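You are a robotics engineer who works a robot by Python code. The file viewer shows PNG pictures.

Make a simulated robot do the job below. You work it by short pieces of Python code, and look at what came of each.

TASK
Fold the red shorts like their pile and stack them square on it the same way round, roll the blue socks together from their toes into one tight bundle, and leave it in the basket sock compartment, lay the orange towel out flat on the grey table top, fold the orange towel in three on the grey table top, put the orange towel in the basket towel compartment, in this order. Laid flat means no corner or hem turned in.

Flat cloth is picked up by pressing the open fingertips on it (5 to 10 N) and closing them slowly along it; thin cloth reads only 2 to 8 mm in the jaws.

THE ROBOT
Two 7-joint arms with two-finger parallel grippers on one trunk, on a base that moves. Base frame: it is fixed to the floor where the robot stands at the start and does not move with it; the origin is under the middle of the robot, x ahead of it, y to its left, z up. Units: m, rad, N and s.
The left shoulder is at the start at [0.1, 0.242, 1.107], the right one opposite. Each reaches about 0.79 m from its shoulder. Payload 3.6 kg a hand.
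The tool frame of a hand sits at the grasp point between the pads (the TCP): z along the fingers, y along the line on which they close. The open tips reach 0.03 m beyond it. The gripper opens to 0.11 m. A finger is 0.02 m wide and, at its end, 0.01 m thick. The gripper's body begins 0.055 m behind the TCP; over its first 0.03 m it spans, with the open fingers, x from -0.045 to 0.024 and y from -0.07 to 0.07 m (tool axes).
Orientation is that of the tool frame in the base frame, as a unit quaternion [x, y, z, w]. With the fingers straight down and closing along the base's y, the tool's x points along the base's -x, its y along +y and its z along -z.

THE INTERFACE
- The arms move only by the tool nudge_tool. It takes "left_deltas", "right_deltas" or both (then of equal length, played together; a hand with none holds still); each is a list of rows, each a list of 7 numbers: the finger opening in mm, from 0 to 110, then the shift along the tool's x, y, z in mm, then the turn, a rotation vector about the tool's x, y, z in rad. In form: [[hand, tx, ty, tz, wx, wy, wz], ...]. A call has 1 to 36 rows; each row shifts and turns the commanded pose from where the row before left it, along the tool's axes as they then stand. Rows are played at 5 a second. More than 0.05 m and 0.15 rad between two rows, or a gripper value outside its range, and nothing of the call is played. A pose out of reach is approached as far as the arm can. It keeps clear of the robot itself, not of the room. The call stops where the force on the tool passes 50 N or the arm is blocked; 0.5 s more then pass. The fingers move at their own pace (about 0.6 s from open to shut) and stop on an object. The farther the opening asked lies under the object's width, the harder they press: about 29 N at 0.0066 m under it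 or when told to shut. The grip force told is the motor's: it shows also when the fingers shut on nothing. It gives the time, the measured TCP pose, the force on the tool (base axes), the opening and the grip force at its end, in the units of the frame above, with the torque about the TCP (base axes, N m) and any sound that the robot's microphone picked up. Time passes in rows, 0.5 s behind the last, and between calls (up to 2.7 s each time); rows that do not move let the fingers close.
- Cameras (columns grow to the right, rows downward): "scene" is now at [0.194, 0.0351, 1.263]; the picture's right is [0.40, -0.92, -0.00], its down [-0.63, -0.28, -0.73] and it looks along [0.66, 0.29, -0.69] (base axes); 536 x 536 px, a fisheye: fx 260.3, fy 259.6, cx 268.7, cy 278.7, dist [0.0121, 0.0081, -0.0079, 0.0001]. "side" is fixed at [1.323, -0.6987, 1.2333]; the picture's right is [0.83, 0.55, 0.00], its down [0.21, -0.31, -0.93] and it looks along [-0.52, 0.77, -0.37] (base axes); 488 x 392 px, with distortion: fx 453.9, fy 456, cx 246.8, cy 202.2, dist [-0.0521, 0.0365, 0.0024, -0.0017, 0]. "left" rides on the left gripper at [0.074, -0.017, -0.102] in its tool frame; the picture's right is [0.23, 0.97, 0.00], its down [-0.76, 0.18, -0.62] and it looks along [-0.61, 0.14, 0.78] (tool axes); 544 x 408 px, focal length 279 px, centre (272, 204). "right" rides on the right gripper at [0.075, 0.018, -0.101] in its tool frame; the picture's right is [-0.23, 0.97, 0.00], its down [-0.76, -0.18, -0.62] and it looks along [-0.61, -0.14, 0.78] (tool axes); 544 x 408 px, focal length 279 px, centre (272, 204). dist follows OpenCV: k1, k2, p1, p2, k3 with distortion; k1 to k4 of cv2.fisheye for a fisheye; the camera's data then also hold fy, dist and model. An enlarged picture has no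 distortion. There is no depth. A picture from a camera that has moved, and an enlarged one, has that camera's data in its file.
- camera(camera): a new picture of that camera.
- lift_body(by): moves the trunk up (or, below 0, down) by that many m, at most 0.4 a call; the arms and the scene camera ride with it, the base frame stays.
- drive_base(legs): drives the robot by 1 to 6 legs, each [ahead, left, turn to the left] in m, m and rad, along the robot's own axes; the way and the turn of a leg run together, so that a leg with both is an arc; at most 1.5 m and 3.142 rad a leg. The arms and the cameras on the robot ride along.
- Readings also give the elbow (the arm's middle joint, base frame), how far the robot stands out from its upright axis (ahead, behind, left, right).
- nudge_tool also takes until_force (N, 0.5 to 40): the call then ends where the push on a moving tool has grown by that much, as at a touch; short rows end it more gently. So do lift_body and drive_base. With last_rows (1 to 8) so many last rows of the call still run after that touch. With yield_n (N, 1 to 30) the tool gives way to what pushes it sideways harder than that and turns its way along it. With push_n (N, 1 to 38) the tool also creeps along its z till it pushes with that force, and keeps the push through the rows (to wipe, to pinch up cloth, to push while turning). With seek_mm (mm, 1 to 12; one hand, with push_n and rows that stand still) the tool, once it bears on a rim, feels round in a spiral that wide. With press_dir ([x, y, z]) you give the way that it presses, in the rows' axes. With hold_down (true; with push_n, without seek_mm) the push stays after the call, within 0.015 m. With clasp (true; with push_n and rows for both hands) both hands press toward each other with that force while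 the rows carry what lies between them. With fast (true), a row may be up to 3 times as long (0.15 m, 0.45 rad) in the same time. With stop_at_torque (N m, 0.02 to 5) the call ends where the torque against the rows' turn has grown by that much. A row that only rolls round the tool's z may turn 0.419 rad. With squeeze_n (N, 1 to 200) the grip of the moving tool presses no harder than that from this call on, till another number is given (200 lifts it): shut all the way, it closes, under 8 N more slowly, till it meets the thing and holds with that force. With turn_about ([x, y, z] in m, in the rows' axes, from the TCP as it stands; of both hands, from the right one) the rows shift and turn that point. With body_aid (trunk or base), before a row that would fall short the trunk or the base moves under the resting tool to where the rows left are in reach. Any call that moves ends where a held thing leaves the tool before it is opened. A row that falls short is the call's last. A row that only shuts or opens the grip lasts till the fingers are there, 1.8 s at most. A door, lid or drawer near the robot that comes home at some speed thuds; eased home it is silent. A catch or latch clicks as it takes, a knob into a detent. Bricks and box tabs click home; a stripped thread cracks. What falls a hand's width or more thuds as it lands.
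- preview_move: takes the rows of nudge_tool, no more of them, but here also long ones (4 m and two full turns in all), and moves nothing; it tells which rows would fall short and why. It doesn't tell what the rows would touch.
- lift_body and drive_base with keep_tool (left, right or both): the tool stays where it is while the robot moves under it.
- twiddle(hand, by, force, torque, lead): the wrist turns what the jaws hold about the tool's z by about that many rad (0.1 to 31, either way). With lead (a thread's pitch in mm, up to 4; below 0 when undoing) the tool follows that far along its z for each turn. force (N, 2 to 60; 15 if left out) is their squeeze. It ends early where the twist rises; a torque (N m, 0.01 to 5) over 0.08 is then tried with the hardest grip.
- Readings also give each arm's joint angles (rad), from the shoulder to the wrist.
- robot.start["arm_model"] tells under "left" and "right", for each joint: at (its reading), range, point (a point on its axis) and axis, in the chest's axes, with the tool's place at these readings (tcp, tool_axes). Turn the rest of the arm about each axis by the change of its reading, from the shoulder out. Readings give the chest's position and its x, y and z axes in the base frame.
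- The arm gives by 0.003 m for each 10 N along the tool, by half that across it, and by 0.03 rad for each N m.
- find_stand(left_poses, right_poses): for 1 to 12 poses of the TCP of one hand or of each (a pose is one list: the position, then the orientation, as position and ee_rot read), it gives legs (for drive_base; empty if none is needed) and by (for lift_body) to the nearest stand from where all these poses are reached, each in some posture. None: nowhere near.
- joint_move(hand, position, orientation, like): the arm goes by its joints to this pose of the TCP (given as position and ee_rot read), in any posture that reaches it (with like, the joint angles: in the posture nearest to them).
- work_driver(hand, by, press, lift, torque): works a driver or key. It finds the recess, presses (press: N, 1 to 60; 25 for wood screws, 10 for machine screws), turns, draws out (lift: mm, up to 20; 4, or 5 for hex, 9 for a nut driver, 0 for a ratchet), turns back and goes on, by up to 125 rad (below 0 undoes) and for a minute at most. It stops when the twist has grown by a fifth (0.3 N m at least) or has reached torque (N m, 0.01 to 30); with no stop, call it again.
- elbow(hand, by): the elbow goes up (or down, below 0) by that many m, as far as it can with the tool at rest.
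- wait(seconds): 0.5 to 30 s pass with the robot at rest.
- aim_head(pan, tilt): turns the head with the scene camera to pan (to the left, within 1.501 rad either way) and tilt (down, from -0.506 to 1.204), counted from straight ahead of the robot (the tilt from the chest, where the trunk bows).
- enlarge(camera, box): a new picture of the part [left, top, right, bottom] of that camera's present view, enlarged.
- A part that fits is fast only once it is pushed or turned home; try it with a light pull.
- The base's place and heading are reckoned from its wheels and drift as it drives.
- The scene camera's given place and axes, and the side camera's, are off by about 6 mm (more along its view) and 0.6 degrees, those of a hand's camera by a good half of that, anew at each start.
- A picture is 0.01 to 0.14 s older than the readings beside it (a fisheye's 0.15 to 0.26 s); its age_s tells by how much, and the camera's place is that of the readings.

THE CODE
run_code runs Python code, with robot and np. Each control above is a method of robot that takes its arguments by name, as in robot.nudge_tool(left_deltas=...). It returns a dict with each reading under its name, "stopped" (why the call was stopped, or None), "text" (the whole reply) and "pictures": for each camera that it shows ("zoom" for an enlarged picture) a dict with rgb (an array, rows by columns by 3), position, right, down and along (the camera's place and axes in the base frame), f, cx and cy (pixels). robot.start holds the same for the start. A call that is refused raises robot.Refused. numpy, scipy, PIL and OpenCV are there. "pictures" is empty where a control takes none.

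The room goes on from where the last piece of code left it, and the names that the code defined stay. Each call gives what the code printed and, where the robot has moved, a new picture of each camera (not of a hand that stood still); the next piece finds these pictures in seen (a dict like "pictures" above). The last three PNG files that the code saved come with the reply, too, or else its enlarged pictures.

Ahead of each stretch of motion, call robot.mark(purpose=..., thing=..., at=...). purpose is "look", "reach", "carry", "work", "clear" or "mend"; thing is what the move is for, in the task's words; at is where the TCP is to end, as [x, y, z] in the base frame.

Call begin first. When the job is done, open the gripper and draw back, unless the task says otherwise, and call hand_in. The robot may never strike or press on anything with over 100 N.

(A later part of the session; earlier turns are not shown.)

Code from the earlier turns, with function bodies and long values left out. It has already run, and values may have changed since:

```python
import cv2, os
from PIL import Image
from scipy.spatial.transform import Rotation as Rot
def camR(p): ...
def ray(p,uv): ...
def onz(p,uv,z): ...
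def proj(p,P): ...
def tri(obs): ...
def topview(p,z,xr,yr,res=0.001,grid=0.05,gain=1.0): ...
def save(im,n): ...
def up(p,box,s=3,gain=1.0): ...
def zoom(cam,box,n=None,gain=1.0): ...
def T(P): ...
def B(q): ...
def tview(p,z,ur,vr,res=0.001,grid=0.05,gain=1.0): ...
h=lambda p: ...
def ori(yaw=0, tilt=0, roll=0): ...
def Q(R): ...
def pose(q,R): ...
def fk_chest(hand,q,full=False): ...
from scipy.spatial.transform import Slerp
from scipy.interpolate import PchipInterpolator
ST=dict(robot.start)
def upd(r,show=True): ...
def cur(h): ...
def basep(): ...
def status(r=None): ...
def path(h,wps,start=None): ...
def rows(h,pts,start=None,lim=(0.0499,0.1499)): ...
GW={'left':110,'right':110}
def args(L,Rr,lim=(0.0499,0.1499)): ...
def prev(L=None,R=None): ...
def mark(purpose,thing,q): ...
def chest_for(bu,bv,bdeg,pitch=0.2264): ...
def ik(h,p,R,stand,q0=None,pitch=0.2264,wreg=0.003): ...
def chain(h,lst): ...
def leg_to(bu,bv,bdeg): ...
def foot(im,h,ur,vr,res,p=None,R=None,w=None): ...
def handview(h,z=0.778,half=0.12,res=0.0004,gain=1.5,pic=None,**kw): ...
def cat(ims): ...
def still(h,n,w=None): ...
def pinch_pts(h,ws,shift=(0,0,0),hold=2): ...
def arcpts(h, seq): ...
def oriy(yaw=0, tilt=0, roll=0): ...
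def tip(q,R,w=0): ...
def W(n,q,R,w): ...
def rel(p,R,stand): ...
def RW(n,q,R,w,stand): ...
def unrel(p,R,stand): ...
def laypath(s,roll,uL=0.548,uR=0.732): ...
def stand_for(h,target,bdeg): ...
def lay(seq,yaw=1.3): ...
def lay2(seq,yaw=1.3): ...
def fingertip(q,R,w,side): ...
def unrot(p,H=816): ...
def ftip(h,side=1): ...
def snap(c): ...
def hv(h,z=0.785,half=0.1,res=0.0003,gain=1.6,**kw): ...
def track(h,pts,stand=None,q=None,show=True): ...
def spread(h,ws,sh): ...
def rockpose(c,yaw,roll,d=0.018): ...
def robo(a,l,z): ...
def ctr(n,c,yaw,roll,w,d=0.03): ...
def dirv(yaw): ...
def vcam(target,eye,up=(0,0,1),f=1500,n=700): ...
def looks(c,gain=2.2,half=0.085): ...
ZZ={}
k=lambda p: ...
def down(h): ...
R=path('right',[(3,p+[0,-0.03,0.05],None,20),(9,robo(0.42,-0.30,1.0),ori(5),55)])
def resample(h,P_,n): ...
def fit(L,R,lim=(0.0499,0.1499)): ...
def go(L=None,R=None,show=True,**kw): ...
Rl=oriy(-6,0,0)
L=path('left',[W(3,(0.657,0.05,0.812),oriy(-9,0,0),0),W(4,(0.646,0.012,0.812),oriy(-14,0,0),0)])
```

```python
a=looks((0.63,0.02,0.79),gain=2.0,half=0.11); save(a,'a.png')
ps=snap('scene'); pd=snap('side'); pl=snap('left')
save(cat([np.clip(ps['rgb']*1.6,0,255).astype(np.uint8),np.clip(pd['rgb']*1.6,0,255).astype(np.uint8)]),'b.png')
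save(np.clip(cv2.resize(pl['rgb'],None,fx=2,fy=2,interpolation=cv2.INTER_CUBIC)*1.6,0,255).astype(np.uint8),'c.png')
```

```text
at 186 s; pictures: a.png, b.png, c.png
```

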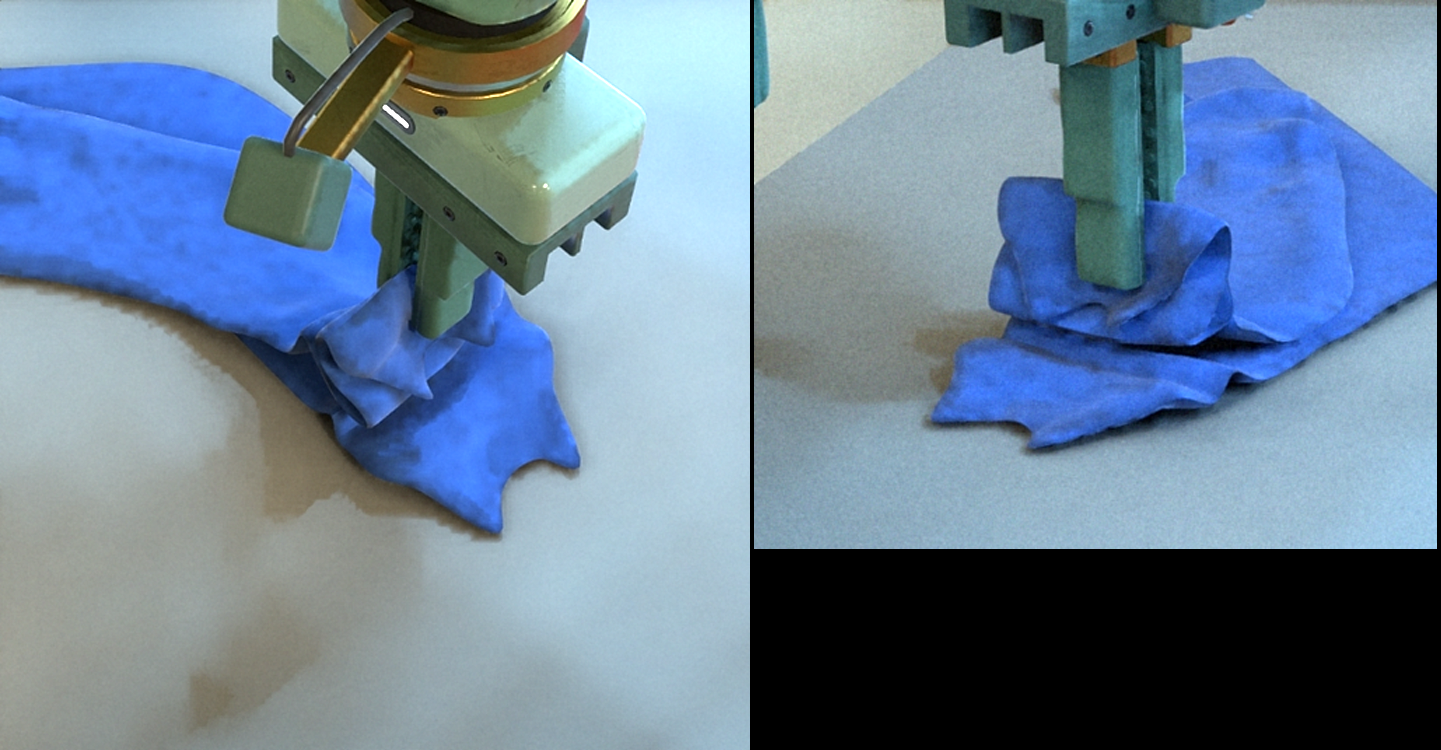

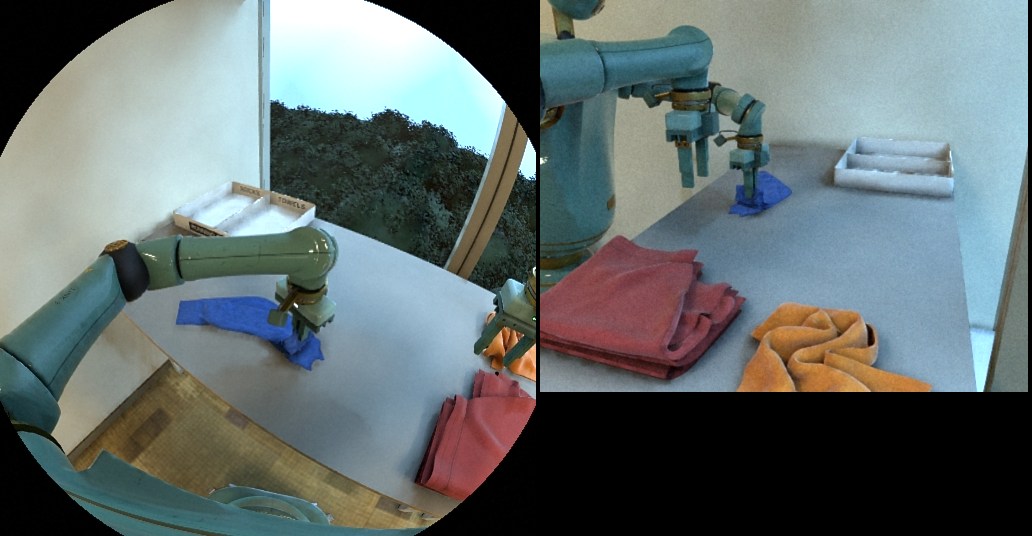

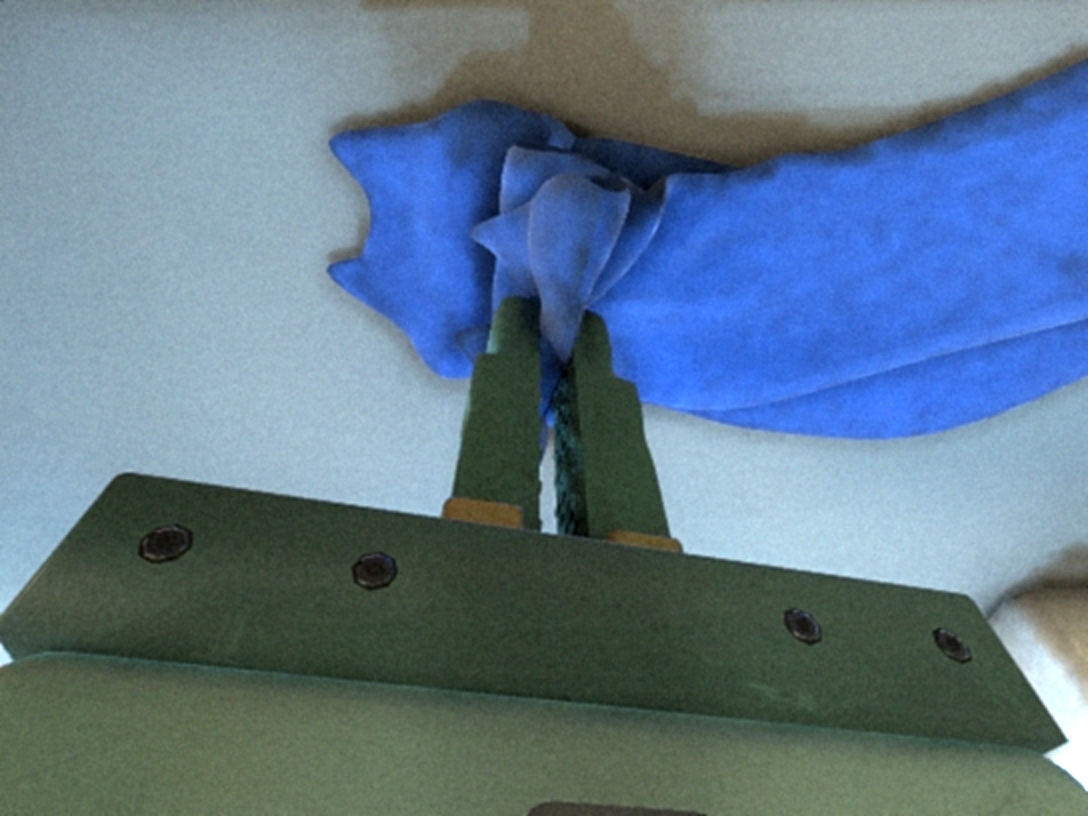

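```python
mark('clear','blue socks',(0.636,-0.012,0.872))
R=oriy(-13,0,0)
L=path('left',[(2,(0.642,0.004,0.848),R,12),(3,(0.638,-0.006,0.856),R,40),(3,(0.636,-0.012,0.872),R,44)])
go(L)
a=looks((0.63,0.02,0.79),gain=2.0,half=0.11); save(a,'a.png')
pl=snap('left')
save(np.clip(cv2.resize(pl['rgb'],None,fx=2,fy=2,interpolation=cv2.INTER_CUBIC)*1.6,0,255).astype(np.uint8),'c.png')
```

```text
> left joints allow a turn about the tool's z of: [4.712, -2.443]
left p [ 0.6364 -0.0118  0.8714] z [ 0. -0. -1.] y [ 0.23  0.97 -0.  ] w 0.0444 gf 0.1 F [-0.2 -0.  -0.2] q [ 1.62  0.26 -1.5   1.61  2.04 -1.96  1.37] elb [0.45 0.21 1.06]
right p [ 0.6807 -0.3371  1.0013] z [ 0. -0. -1.] y [-0.09  1.   -0.  ] w 0.0554 gf 0.0 F [ 0.2 -0.1  0. ] q [ 2.31  1.18 -1.87  2.17 -1.96  1.97 -2.52] elb [ 0.59 -0.61  1.17]
t 187.8 base [ 0.1789 -0.218  22.1323] chest [ 0.2573 -0.1855  1.1131]
at 188 s; pictures: scene, left, side, a.png, c.png
```

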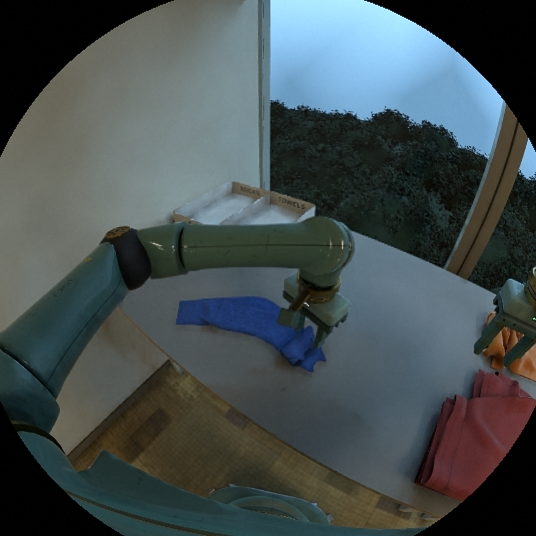

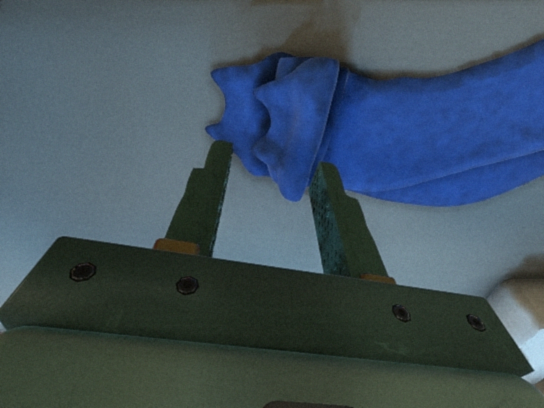

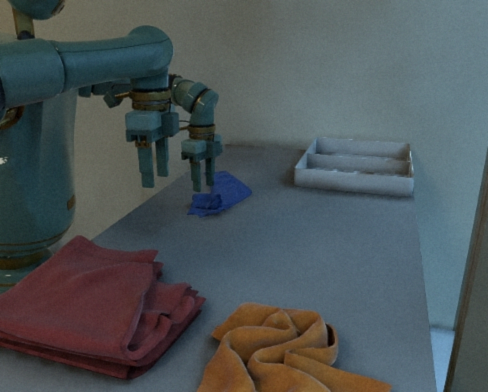

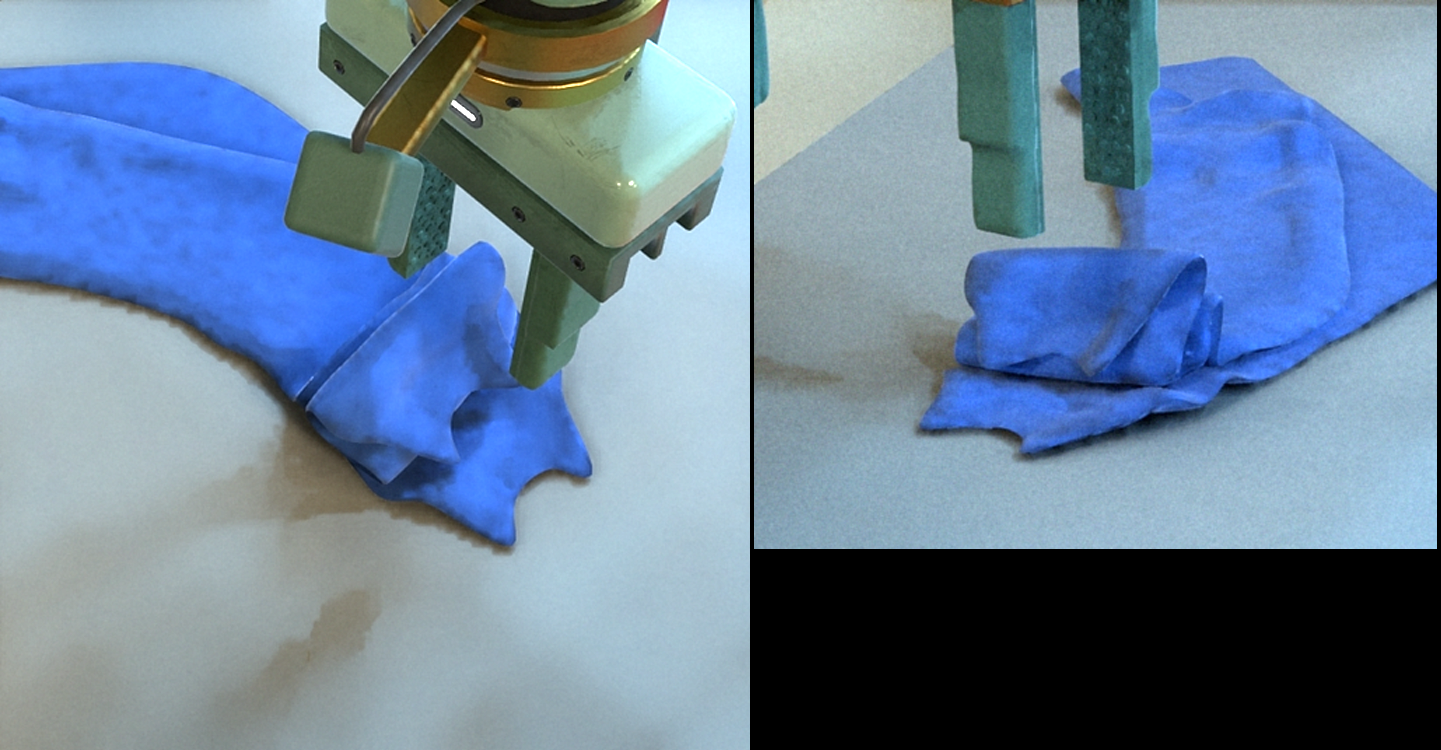

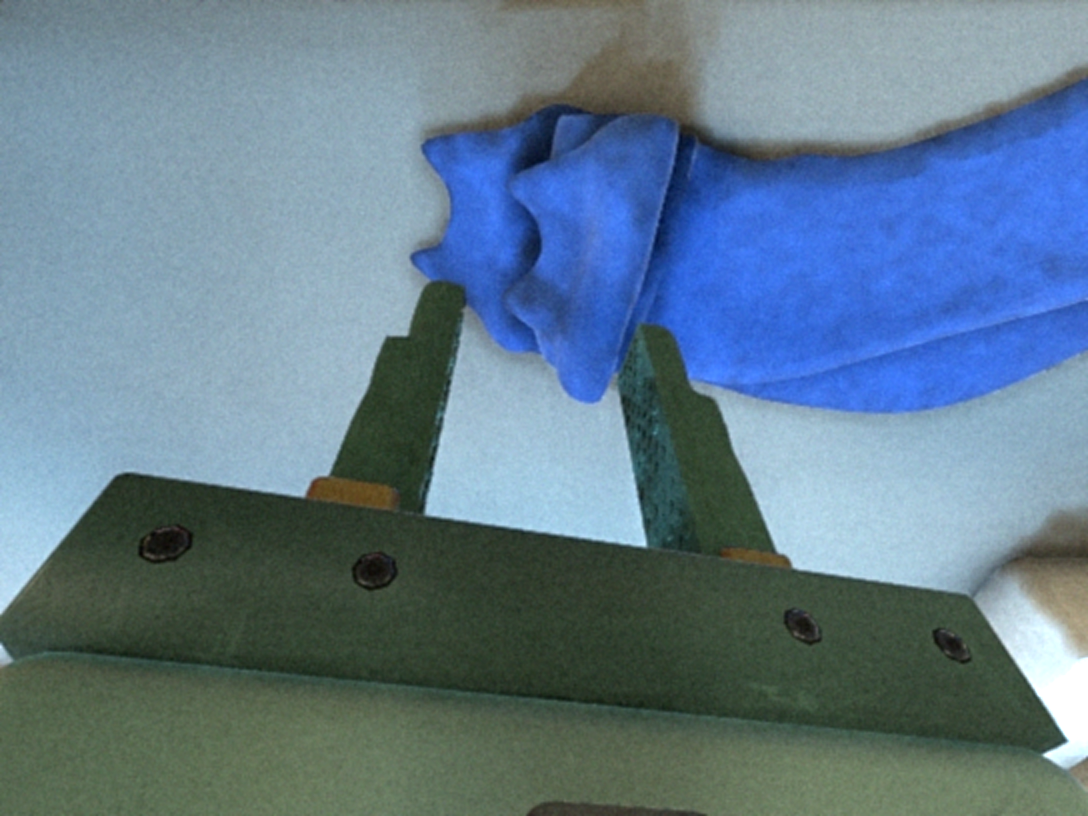

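```python
a=looks((0.635,-0.005,0.795),gain=2.2,half=0.06); save(a,'a.png')
zl=robot.enlarge(camera='left',box=[195,40,375,215])['pictures']['zoom']; ZZ['left']=zl
print(zl['rgb'].shape, ZZ['scene']['rgb'].shape, ZZ['side']['rgb'].shape)
save(np.clip(cv2.resize(zl['rgb'],None,fx=2,fy=2,interpolation=cv2.INTER_CUBIC)*2.0,0,255).astype(np.uint8),'c.png')
```

```text
(408, 544, 3) (536, 536, 3) (392, 488, 3)
at 188 s; pictures: a.png, c.png
```

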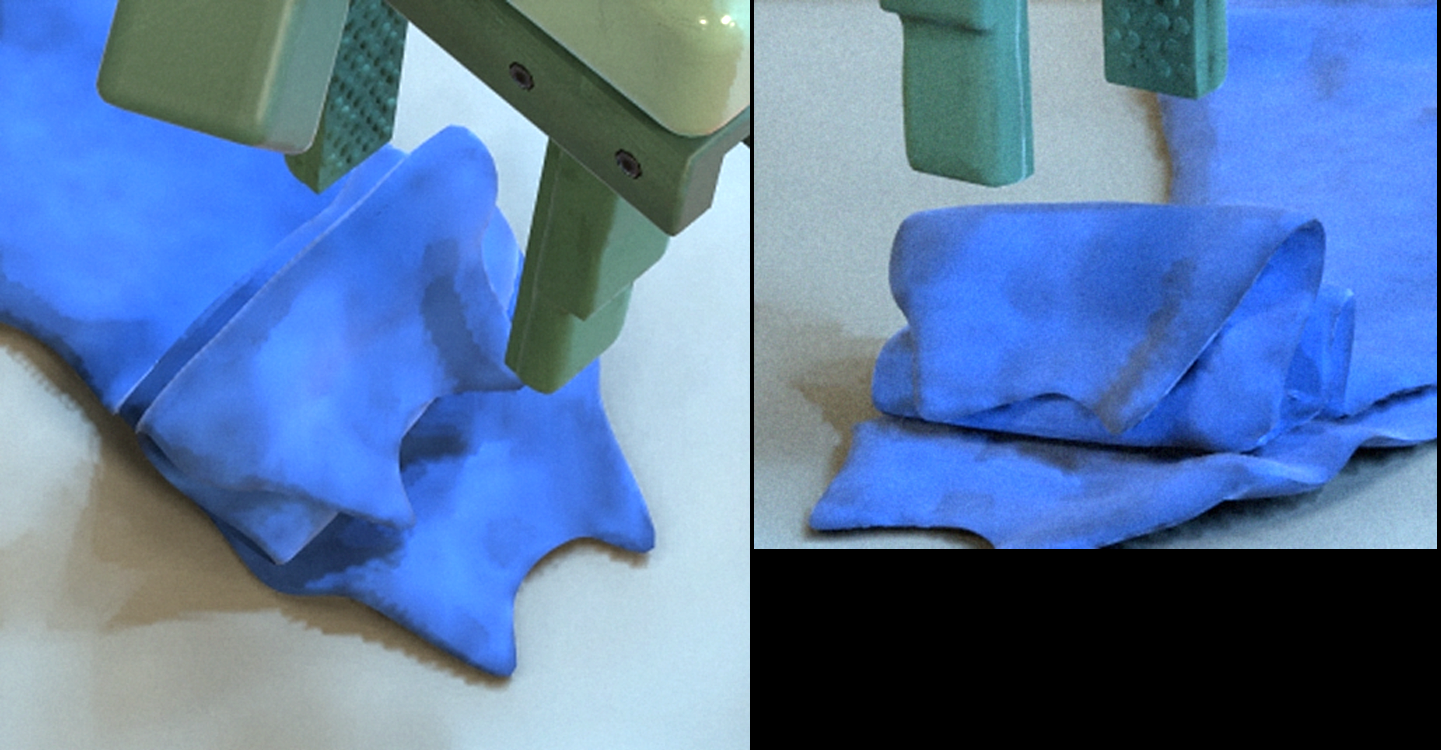

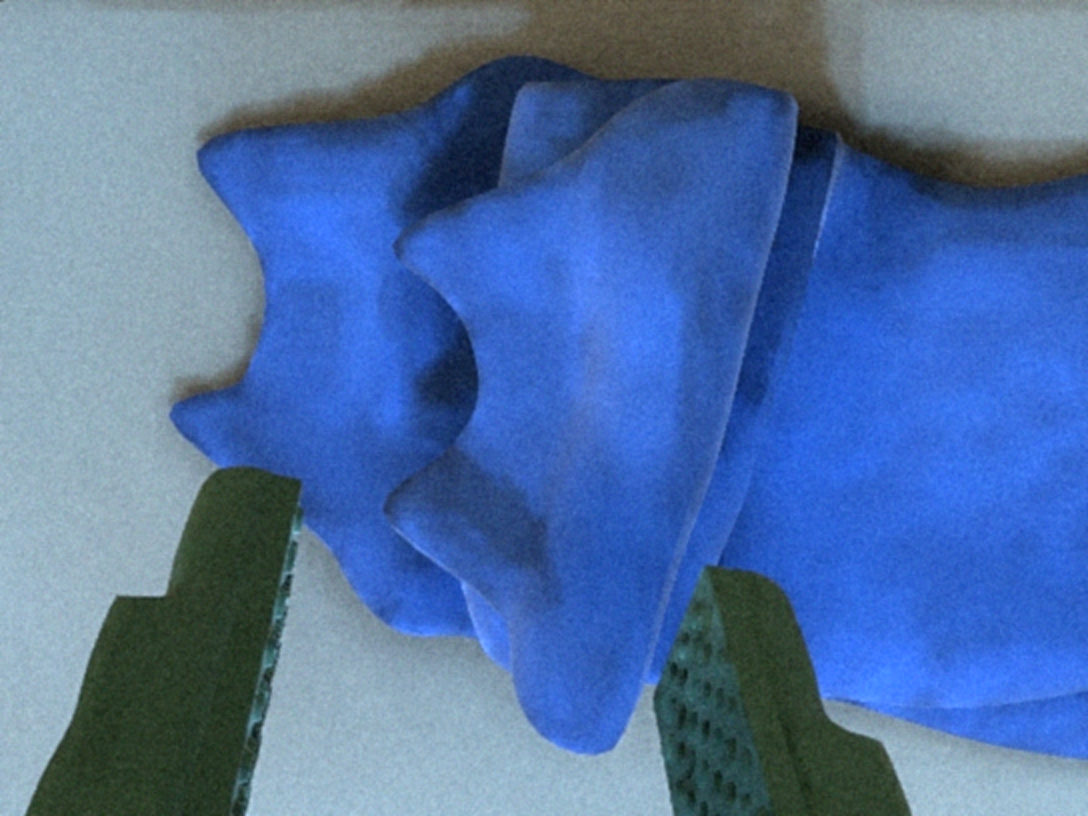

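```python
def P3(sc=None,sd=None,lf=None):
    o=[]
    if sc: o.append((ZZ['scene'],(sc[0]/1.4,sc[1]/1.4)))
    if sd: o.append((ZZ['side'],((sd[0]-754)/1.4,sd[1]/1.4)))
    if lf: o.append((ZZ['left'],(lf[0]/2,lf[1]/2)))
    X,e=tri(o); return T(X).round(4),e
for n,a in dict(spikeN=((412,524),(925,416),(396,246)),spikeF=((522,386),(1115,430),(386,508)),notch=((415,425),(1035,393),(477,390)),
  botN=((512,675),(812,527),(198,156)),botF=((652,548),None,(171,413)),lowN=((278,562),(876,405),(522,85)),lowF=(None,(1252,447),(490,655)),
  upN=((140,432),(900,225),(795,98)),upF=((465,128),(1318,222),(610,748)),ridgeN=((117,412),None,(838,135)),ridgeF=((392,148),(1350,292),(655,683))).items():
    print(n,P3(*a), P3(a[0],a[1]) if a[0] and a[1] else '', P3(None,a[1],a[2]) if a[1] else '')
# finger corners as a check
p,R=cur('left'); print(p, 'tips z',p[2]-0.03)
print('rear tip',P3((545,392),(1000,186),(240,468)))
```

```text
spikeN (array([ 0.6162, -0.0272,  0.7803]), [0.0036, 0.0065, 0.0029]) (array([ 0.6148, -0.0282,  0.7805]), [0.005, 0.005]) (array([ 0.615 , -0.028 ,  0.7788]), [0.0046, 0.0046])
spikeF (array([ 0.6535, -0.0304,  0.7843]), [0.0026, 0.0071, 0.0047]) (array([ 0.6513, -0.0311,  0.7835]), [0.0048, 0.0048]) (array([ 0.653 , -0.0316,  0.7835]), [0.0058, 0.0058])
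notch (array([ 0.6339, -0.017 ,  0.7835]), [0.0024, 0.0078, 0.0055]) (array([ 0.6316, -0.0188,  0.7833]), [0.005, 0.005]) (array([ 0.6331, -0.0174,  0.7826]), [0.0066, 0.0066])
botN (array([ 0.6068, -0.0556,  0.7694]), [0.0038, 0.0062, 0.0025]) (array([ 0.6055, -0.0561,  0.7695]), [0.005, 0.005]) (array([ 0.6057, -0.057 ,  0.7679]), [0.0043, 0.0043])
botF (array([ 0.646 , -0.0632,  0.7745]), [0.0005, 0.0005])  
lowN (array([ 0.5979, -0.0091,  0.7728]), [0.004, 0.0058, 0.0019]) (array([ 0.5972, -0.0102,  0.7732]), [0.0049, 0.0049]) (array([ 0.5963, -0.0095,  0.7709]), [0.0037, 0.0037])
lowF (array([ 0.677 , -0.0176,  0.7816]), [0.011, 0.011])  (array([ 0.677 , -0.0176,  0.7816]), [0.011, 0.011])
upN (array([0.5929, 0.0212, 0.7967]), [0.0038, 0.0082, 0.005]) (array([0.5914, 0.0181, 0.7972]), [0.0058, 0.0058]) (array([0.591 , 0.0222, 0.7944]), [0.0064, 0.0064])
upF (array([0.6786, 0.0024, 0.8144]), [0.0022, 0.0072, 0.0054]) (array([ 0.6772, -0.    ,  0.8135]), [0.0045, 0.0045]) (array([0.6776, 0.003 , 0.8135]), [0.0062, 0.0062])
ridgeN (array([0.6028, 0.0324, 0.7869]), [0.0013, 0.0013])  
ridgeF (array([0.6791, 0.0141, 0.7966]), [0.003, 0.0064, 0.0041]) (array([0.6773, 0.0146, 0.7949]), [0.0045, 0.0045]) (array([0.6789, 0.0123, 0.7962]), [0.0051, 0.0051])
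[ 0.6364 -0.0118  0.8714] tips z 0.8413999999999999
rear tip (array([ 0.6311, -0.0415,  0.8268]), [0.0011, 0.0007, 0.0014])
at 188 s; pictures: none, as the robot has not moved
```

```python
zl=ZZ['left']
def lz(px,z): return T(onz(zl,(px[0]/2,px[1]/2),z)[0] if np.ndim(onz(zl,(px[0]/2,px[1]/2),z))>1 else onz(zl,(px[0]/2,px[1]/2),z)).round(4)
for n,px,z in [('botN',(198,156),.781),('botF',(171,413),.781),('botnotch',(262,300),.781),('notch',(477,390),.795),('lowN',(522,85),.785),('lowF',(490,655),.79),('upN',(795,98),.808),('upM',(728,420),.817),('upF',(610,748),.824),('ridgeN',(838,135),.797),('ridgeF',(655,683),.806),('botside',(525,57),.782),('botsideF',(400,632),.784)]:
    print(n,lz(px,z))
ps=snap('scene')
z=robot.enlarge(camera='scene',box=[165,265,345,395])['pictures']['zoom']
save(np.clip(tview(z,0.775,(0.47,0.80),(-0.10,0.36),0.0005,0.05,2.0),0,255).astype(np.uint8) if not isinstance(tview(z,0.775,(0.47,0.80),(-0.10,0.36),0.0005,0.05,2.0),Image.Image) else tview(z,0.775,(0.47,0.80),(-0.10,0.36),0.0005,0.05,2.0),'a.png')
```

```text
botN [ 0.6065 -0.0524  0.781 ]
botF [ 0.6437 -0.0618  0.781 ]
botnotch [ 0.6262 -0.0457  0.781 ]
notch [ 0.6342 -0.0141  0.795 ]
lowN [ 0.5969 -0.0081  0.785 ]
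lowF [ 0.6828 -0.0122  0.79  ]
upN [0.5938 0.0228 0.808 ]
upM [0.6291 0.0178 0.817 ]
upF [0.6763 0.0051 0.824 ]
ridgeN [0.6003 0.0312 0.797 ]
ridgeF [0.6774 0.0136 0.806 ]
botside [ 0.5942 -0.0077  0.782 ]
botsideF [ 0.6821 -0.0276  0.784 ]
at 188 s; pictures: a.png
```

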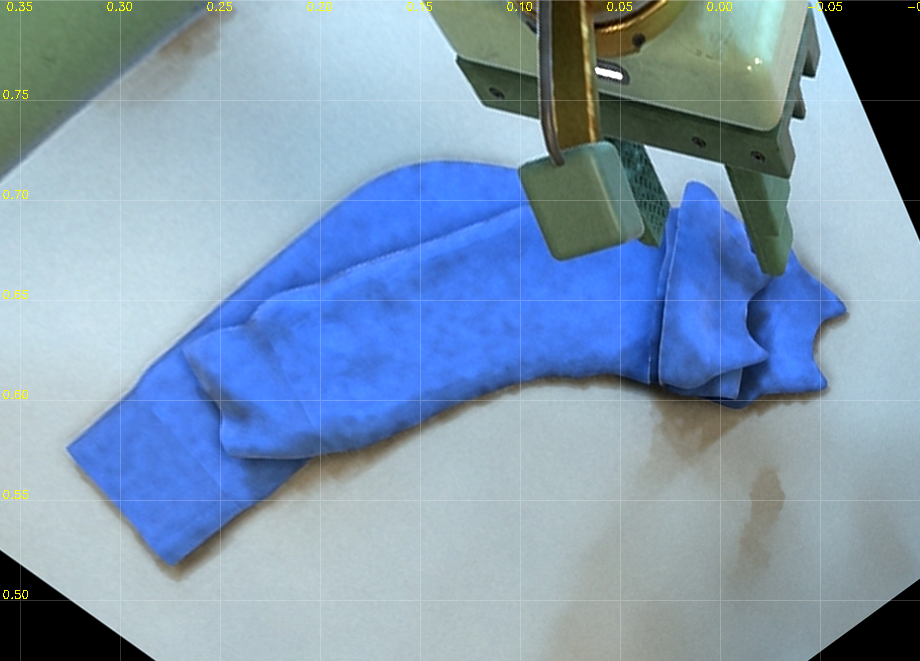

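```python
mark('mend','blue socks',(0.64,-0.008,0.832))
R=oriy(-12,0,14); d=dirv(-12)
c=np.array([0.642,-0.001,0.8035])   # middle between the tips
L=path('left',[ctr(3,c+[0,0,0.022],-12,10,40),ctr(3,c,-12,14,38)])
go(L,until_force=3)
a=looks((0.635,-0.005,0.795),gain=2.2,half=0.06); save(a,'a.png')
pl=snap('left')
save(np.clip(cv2.resize(pl['rgb'],None,fx=2,fy=2,interpolation=cv2.INTER_CUBIC)*1.8,0,255).astype(np.uint8),'c.png')
```

```text
> left joints allow a turn about the tool's z of: [4.712, -1.571]
left p [ 0.6396 -0.0084  0.8331] z [ 0.05  0.23 -0.97] y [0.2  0.95 0.24] w 0.0384 gf 0.1 F [-0.   0.5  0.4] q [ 1.61  0.16 -1.64  1.57  1.91 -2.03  1.51] elb [0.46 0.18 1.05]
right p [ 0.6806 -0.337   1.0014] z [ 0. -0. -1.] y [-0.09  1.   -0.  ] w 0.0554 gf 0.1 F [0.  0.1 0.2] q [ 2.31  1.18 -1.87  2.17 -1.96  1.97 -2.52] elb [ 0.59 -0.61  1.17]
t 190.0 base [ 0.1789 -0.218  22.1323] chest [ 0.2567 -0.1857  1.1141]
at 190 s; pictures: scene, left, side, a.png, c.png
```

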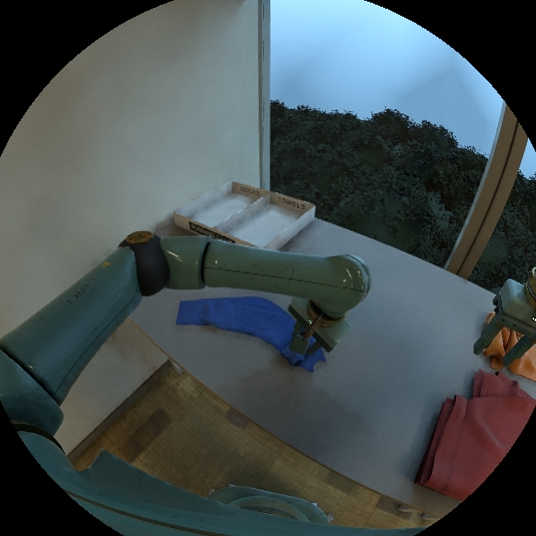

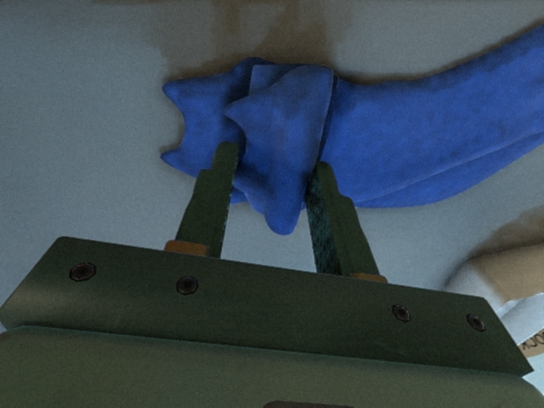

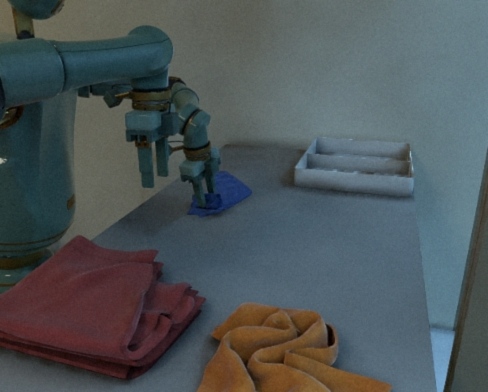

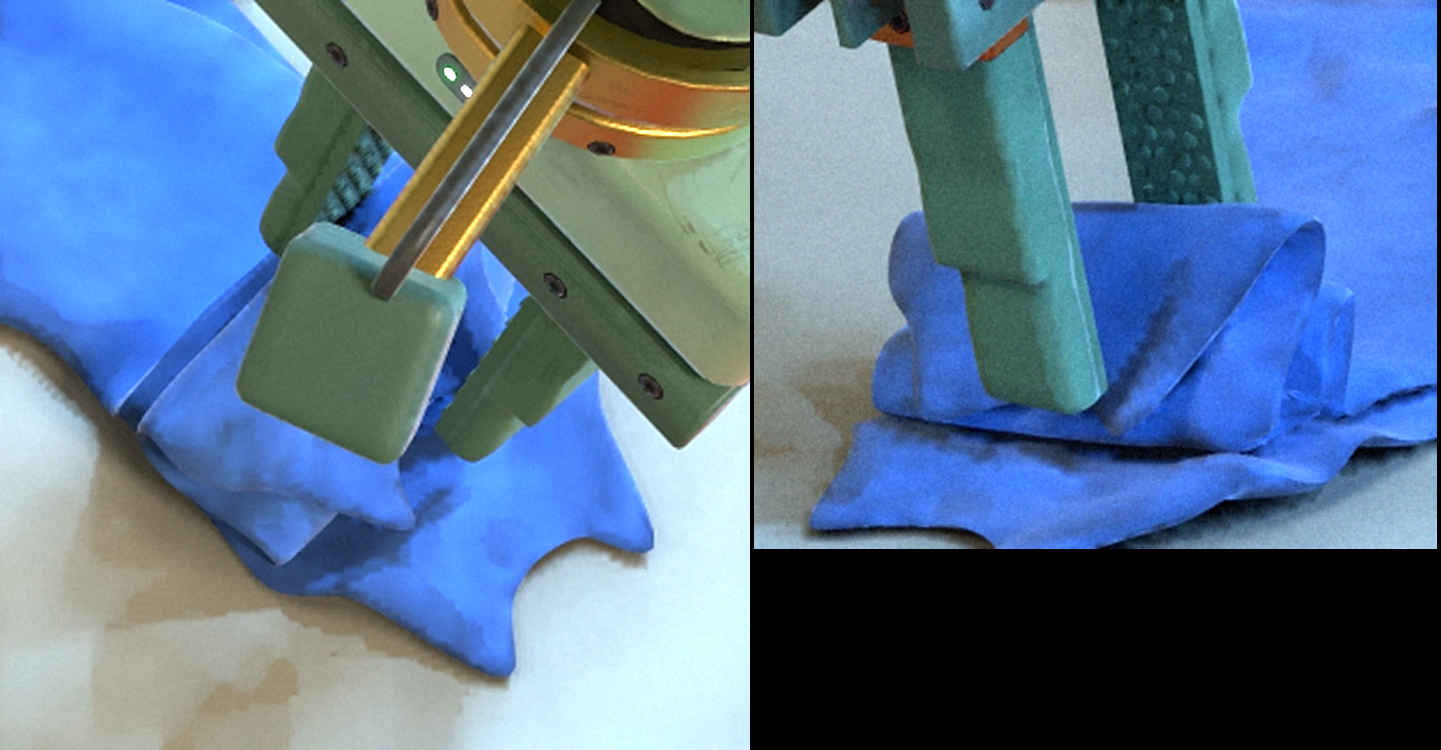

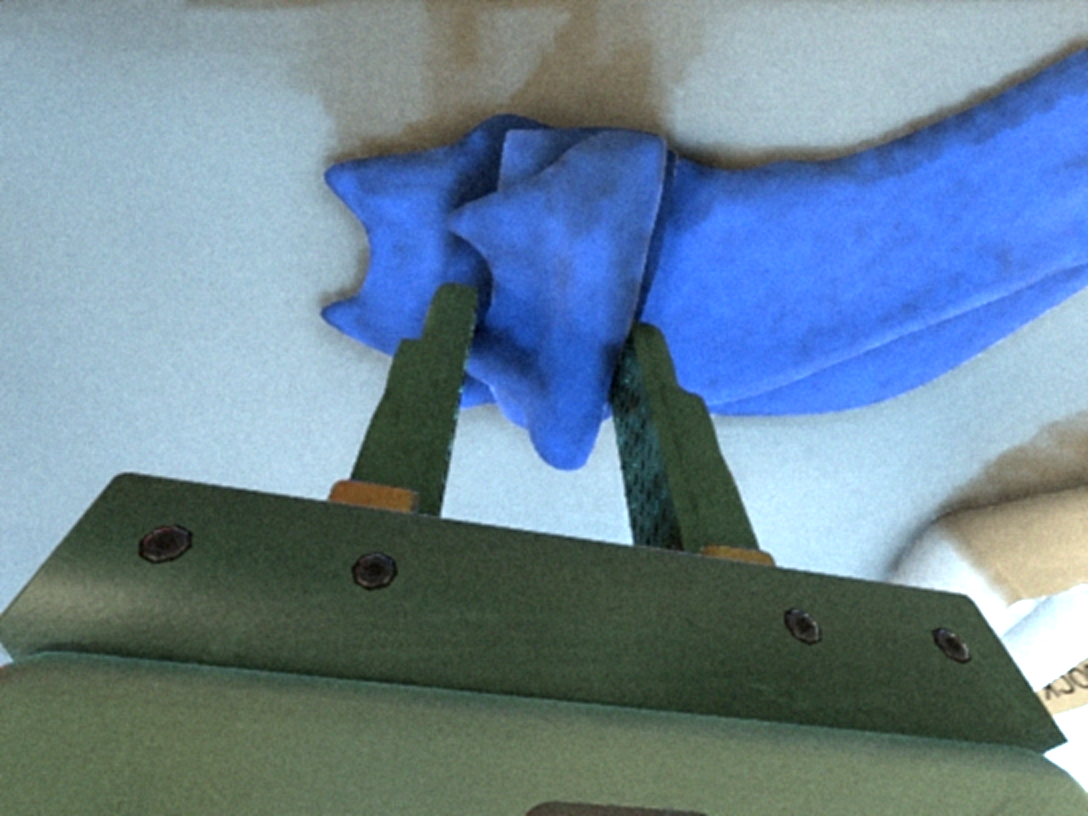

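```python
p,R=cur('left'); y=T(R[:,1]); d=dirv(-12)
L=[(p-0.007*y*(38-w)/38-np.array([0,0,0.002]),R,w) for w in (32,24,16,8,0,0,0)]
go(L,show=False); print(ST['left'] if isinstance(ST,dict) and 'left' in ST and False else '')
status()
c=cur('left')[0]+0.03*T(R[:,2])
mark('mend','blue socks',c-0.05*d+[0,0,0.05])
L=path('left',[ctr(3,c-0.015*d+[0,0,0.016],-12,20,0),ctr(4,c-0.05*d+[0,0,0.022],-12,30,0)])
go(L)
a=looks((0.63,-0.03,0.80),gain=2.2,half=0.085); save(a,'a.png')
pl=snap('left')
save(np.clip(cv2.resize(pl['rgb'],None,fx=2,fy=2,interpolation=cv2.INTER_CUBIC)*1.8,0,255).astype(np.uint8),'c.png')
```

```text
left p [ 0.6389 -0.015   0.8287] z [ 0.05  0.23 -0.97] y [0.2  0.95 0.24] w 0.0043 gf 28.8 F [0.1 0.5 0.9] q [ 1.61  0.14 -1.65  1.56  1.9  -2.02  1.52] elb [0.46 0.17 1.05]
right p [ 0.6807 -0.3371  1.0013] z [ 0. -0. -1.] y [-0.09  1.   -0.  ] w 0.0554 gf 0.0 F [0.4 0.2 0.1] q [ 2.31  1.18 -1.87  2.17 -1.96  1.97 -2.52] elb [ 0.59 -0.61  1.17]
t 191.6 base [ 0.1789 -0.218  22.1323] chest [ 0.2567 -0.1858  1.1141]
  > left joints allow a turn about the tool's z of: [5.061, -1.571]
left p [ 0.6265 -0.0713  0.8484] z [ 0.11  0.49 -0.86] y [0.18 0.85 0.5 ] w 0.0041 gf 29.2 F [0.3 0.  0.2] q [ 1.76 -0.15 -1.85  1.49  2.07 -2.18  1.83] elb [0.49 0.09 1.09]
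right p [ 0.6807 -0.3372  1.0013] z [ 0. -0. -1.] y [-0.09  1.   -0.  ] w 0.0554 gf 0.1 F [0.  0.  0.1] q [ 2.31  1.18 -1.87  2.17 -1.96  1.97 -2.52] elb [ 0.59 -0.61  1.17]
t 193.4 base [ 0.1789 -0.218  22.1323] chest [ 0.2567 -0.1859  1.1141]
at 193 s; pictures: scene, left, side, a.png, c.png
```

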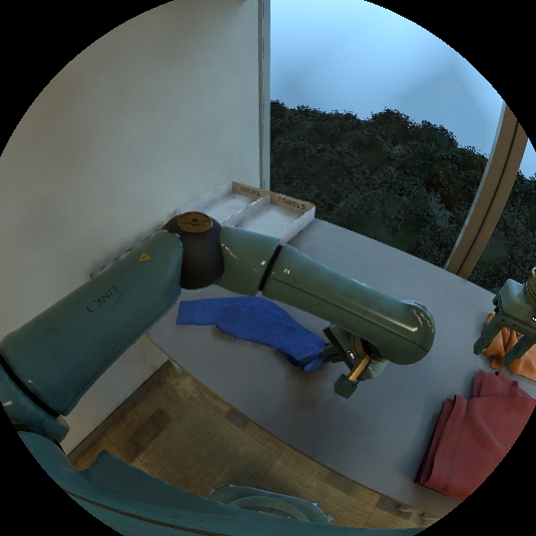

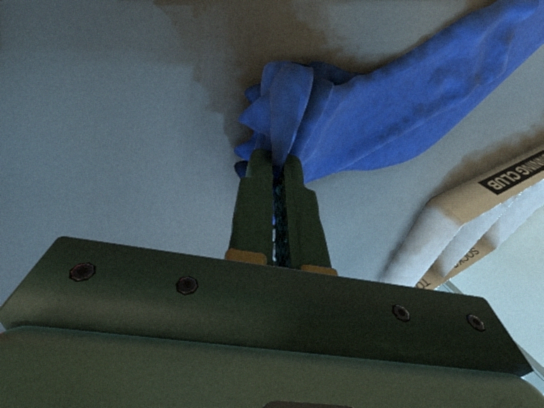

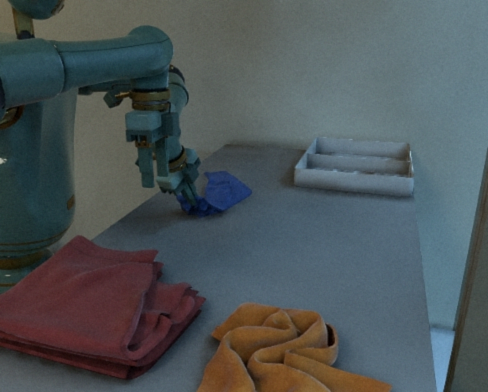

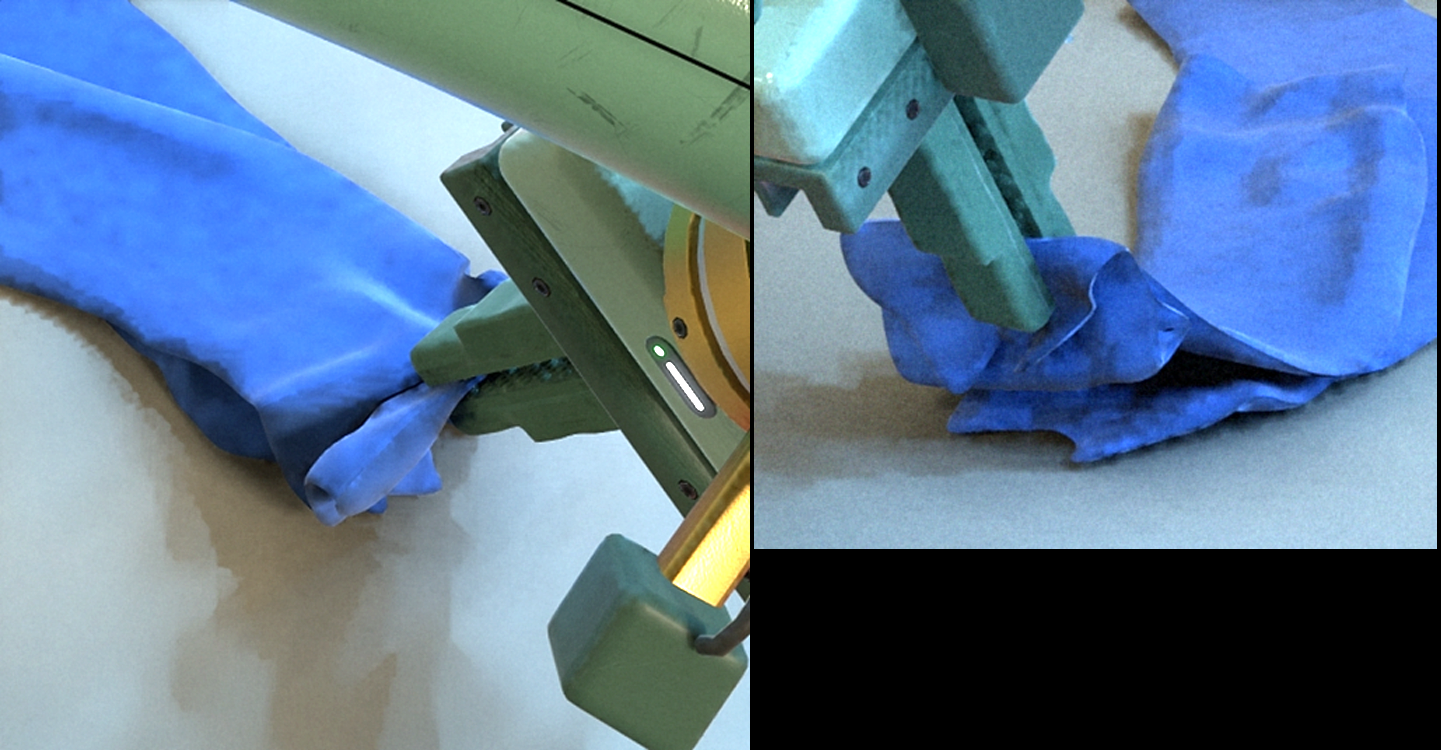

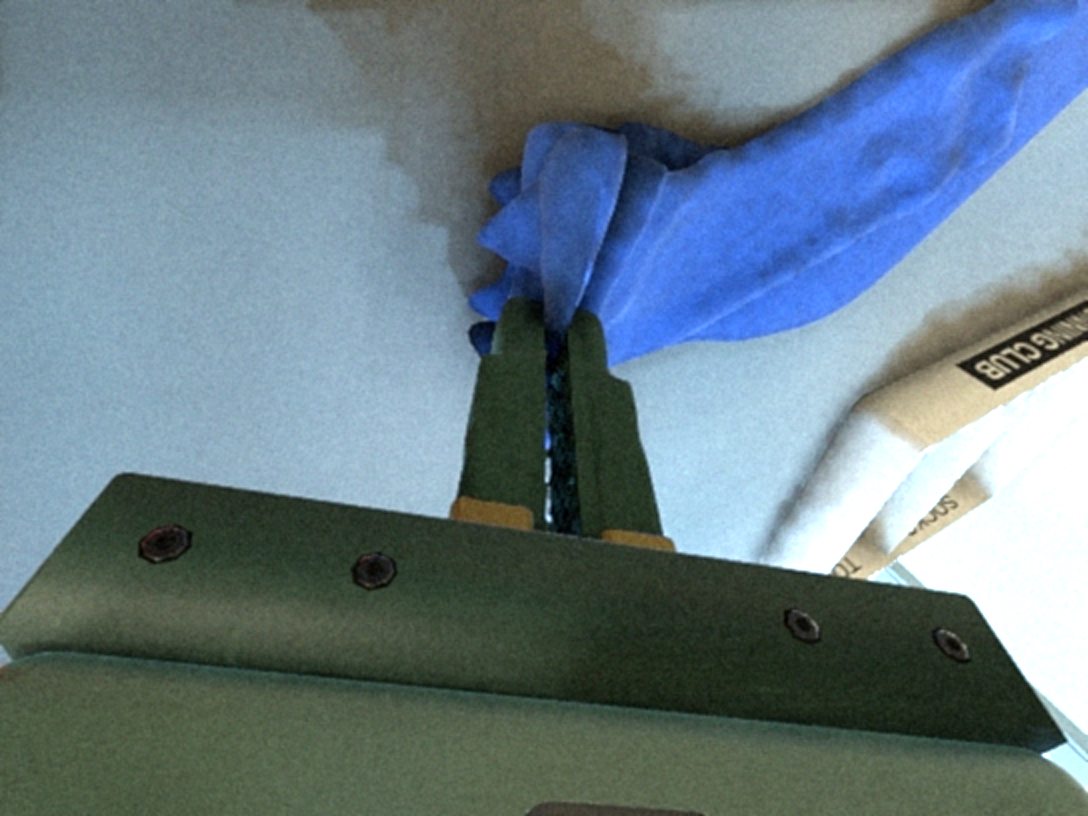

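```python
p,R=cur('left'); c=p+0.03*T(R[:,2]); print(c)
a=looks(c+[0,0.005,-0.01],gain=2.6,half=0.05); save(a,'a.png')
zl=robot.enlarge(camera='left',box=[215,50,375,200])['pictures']['zoom']; ZZ['left']=zl
save(np.clip(cv2.resize(zl['rgb'],None,fx=2,fy=2,interpolation=cv2.INTER_CUBIC)*2.4,0,255).astype(np.uint8),'c.png')
zr=snap('right'); save(np.clip(cv2.resize(zr['rgb'],None,fx=2,fy=2,interpolation=cv2.INTER_CUBIC)*1.6,0,255).astype(np.uint8),'b.png')
```

```text
[ 0.6298 -0.0566  0.8225]
at 193 s; pictures: a.png, c.png, b.png
```

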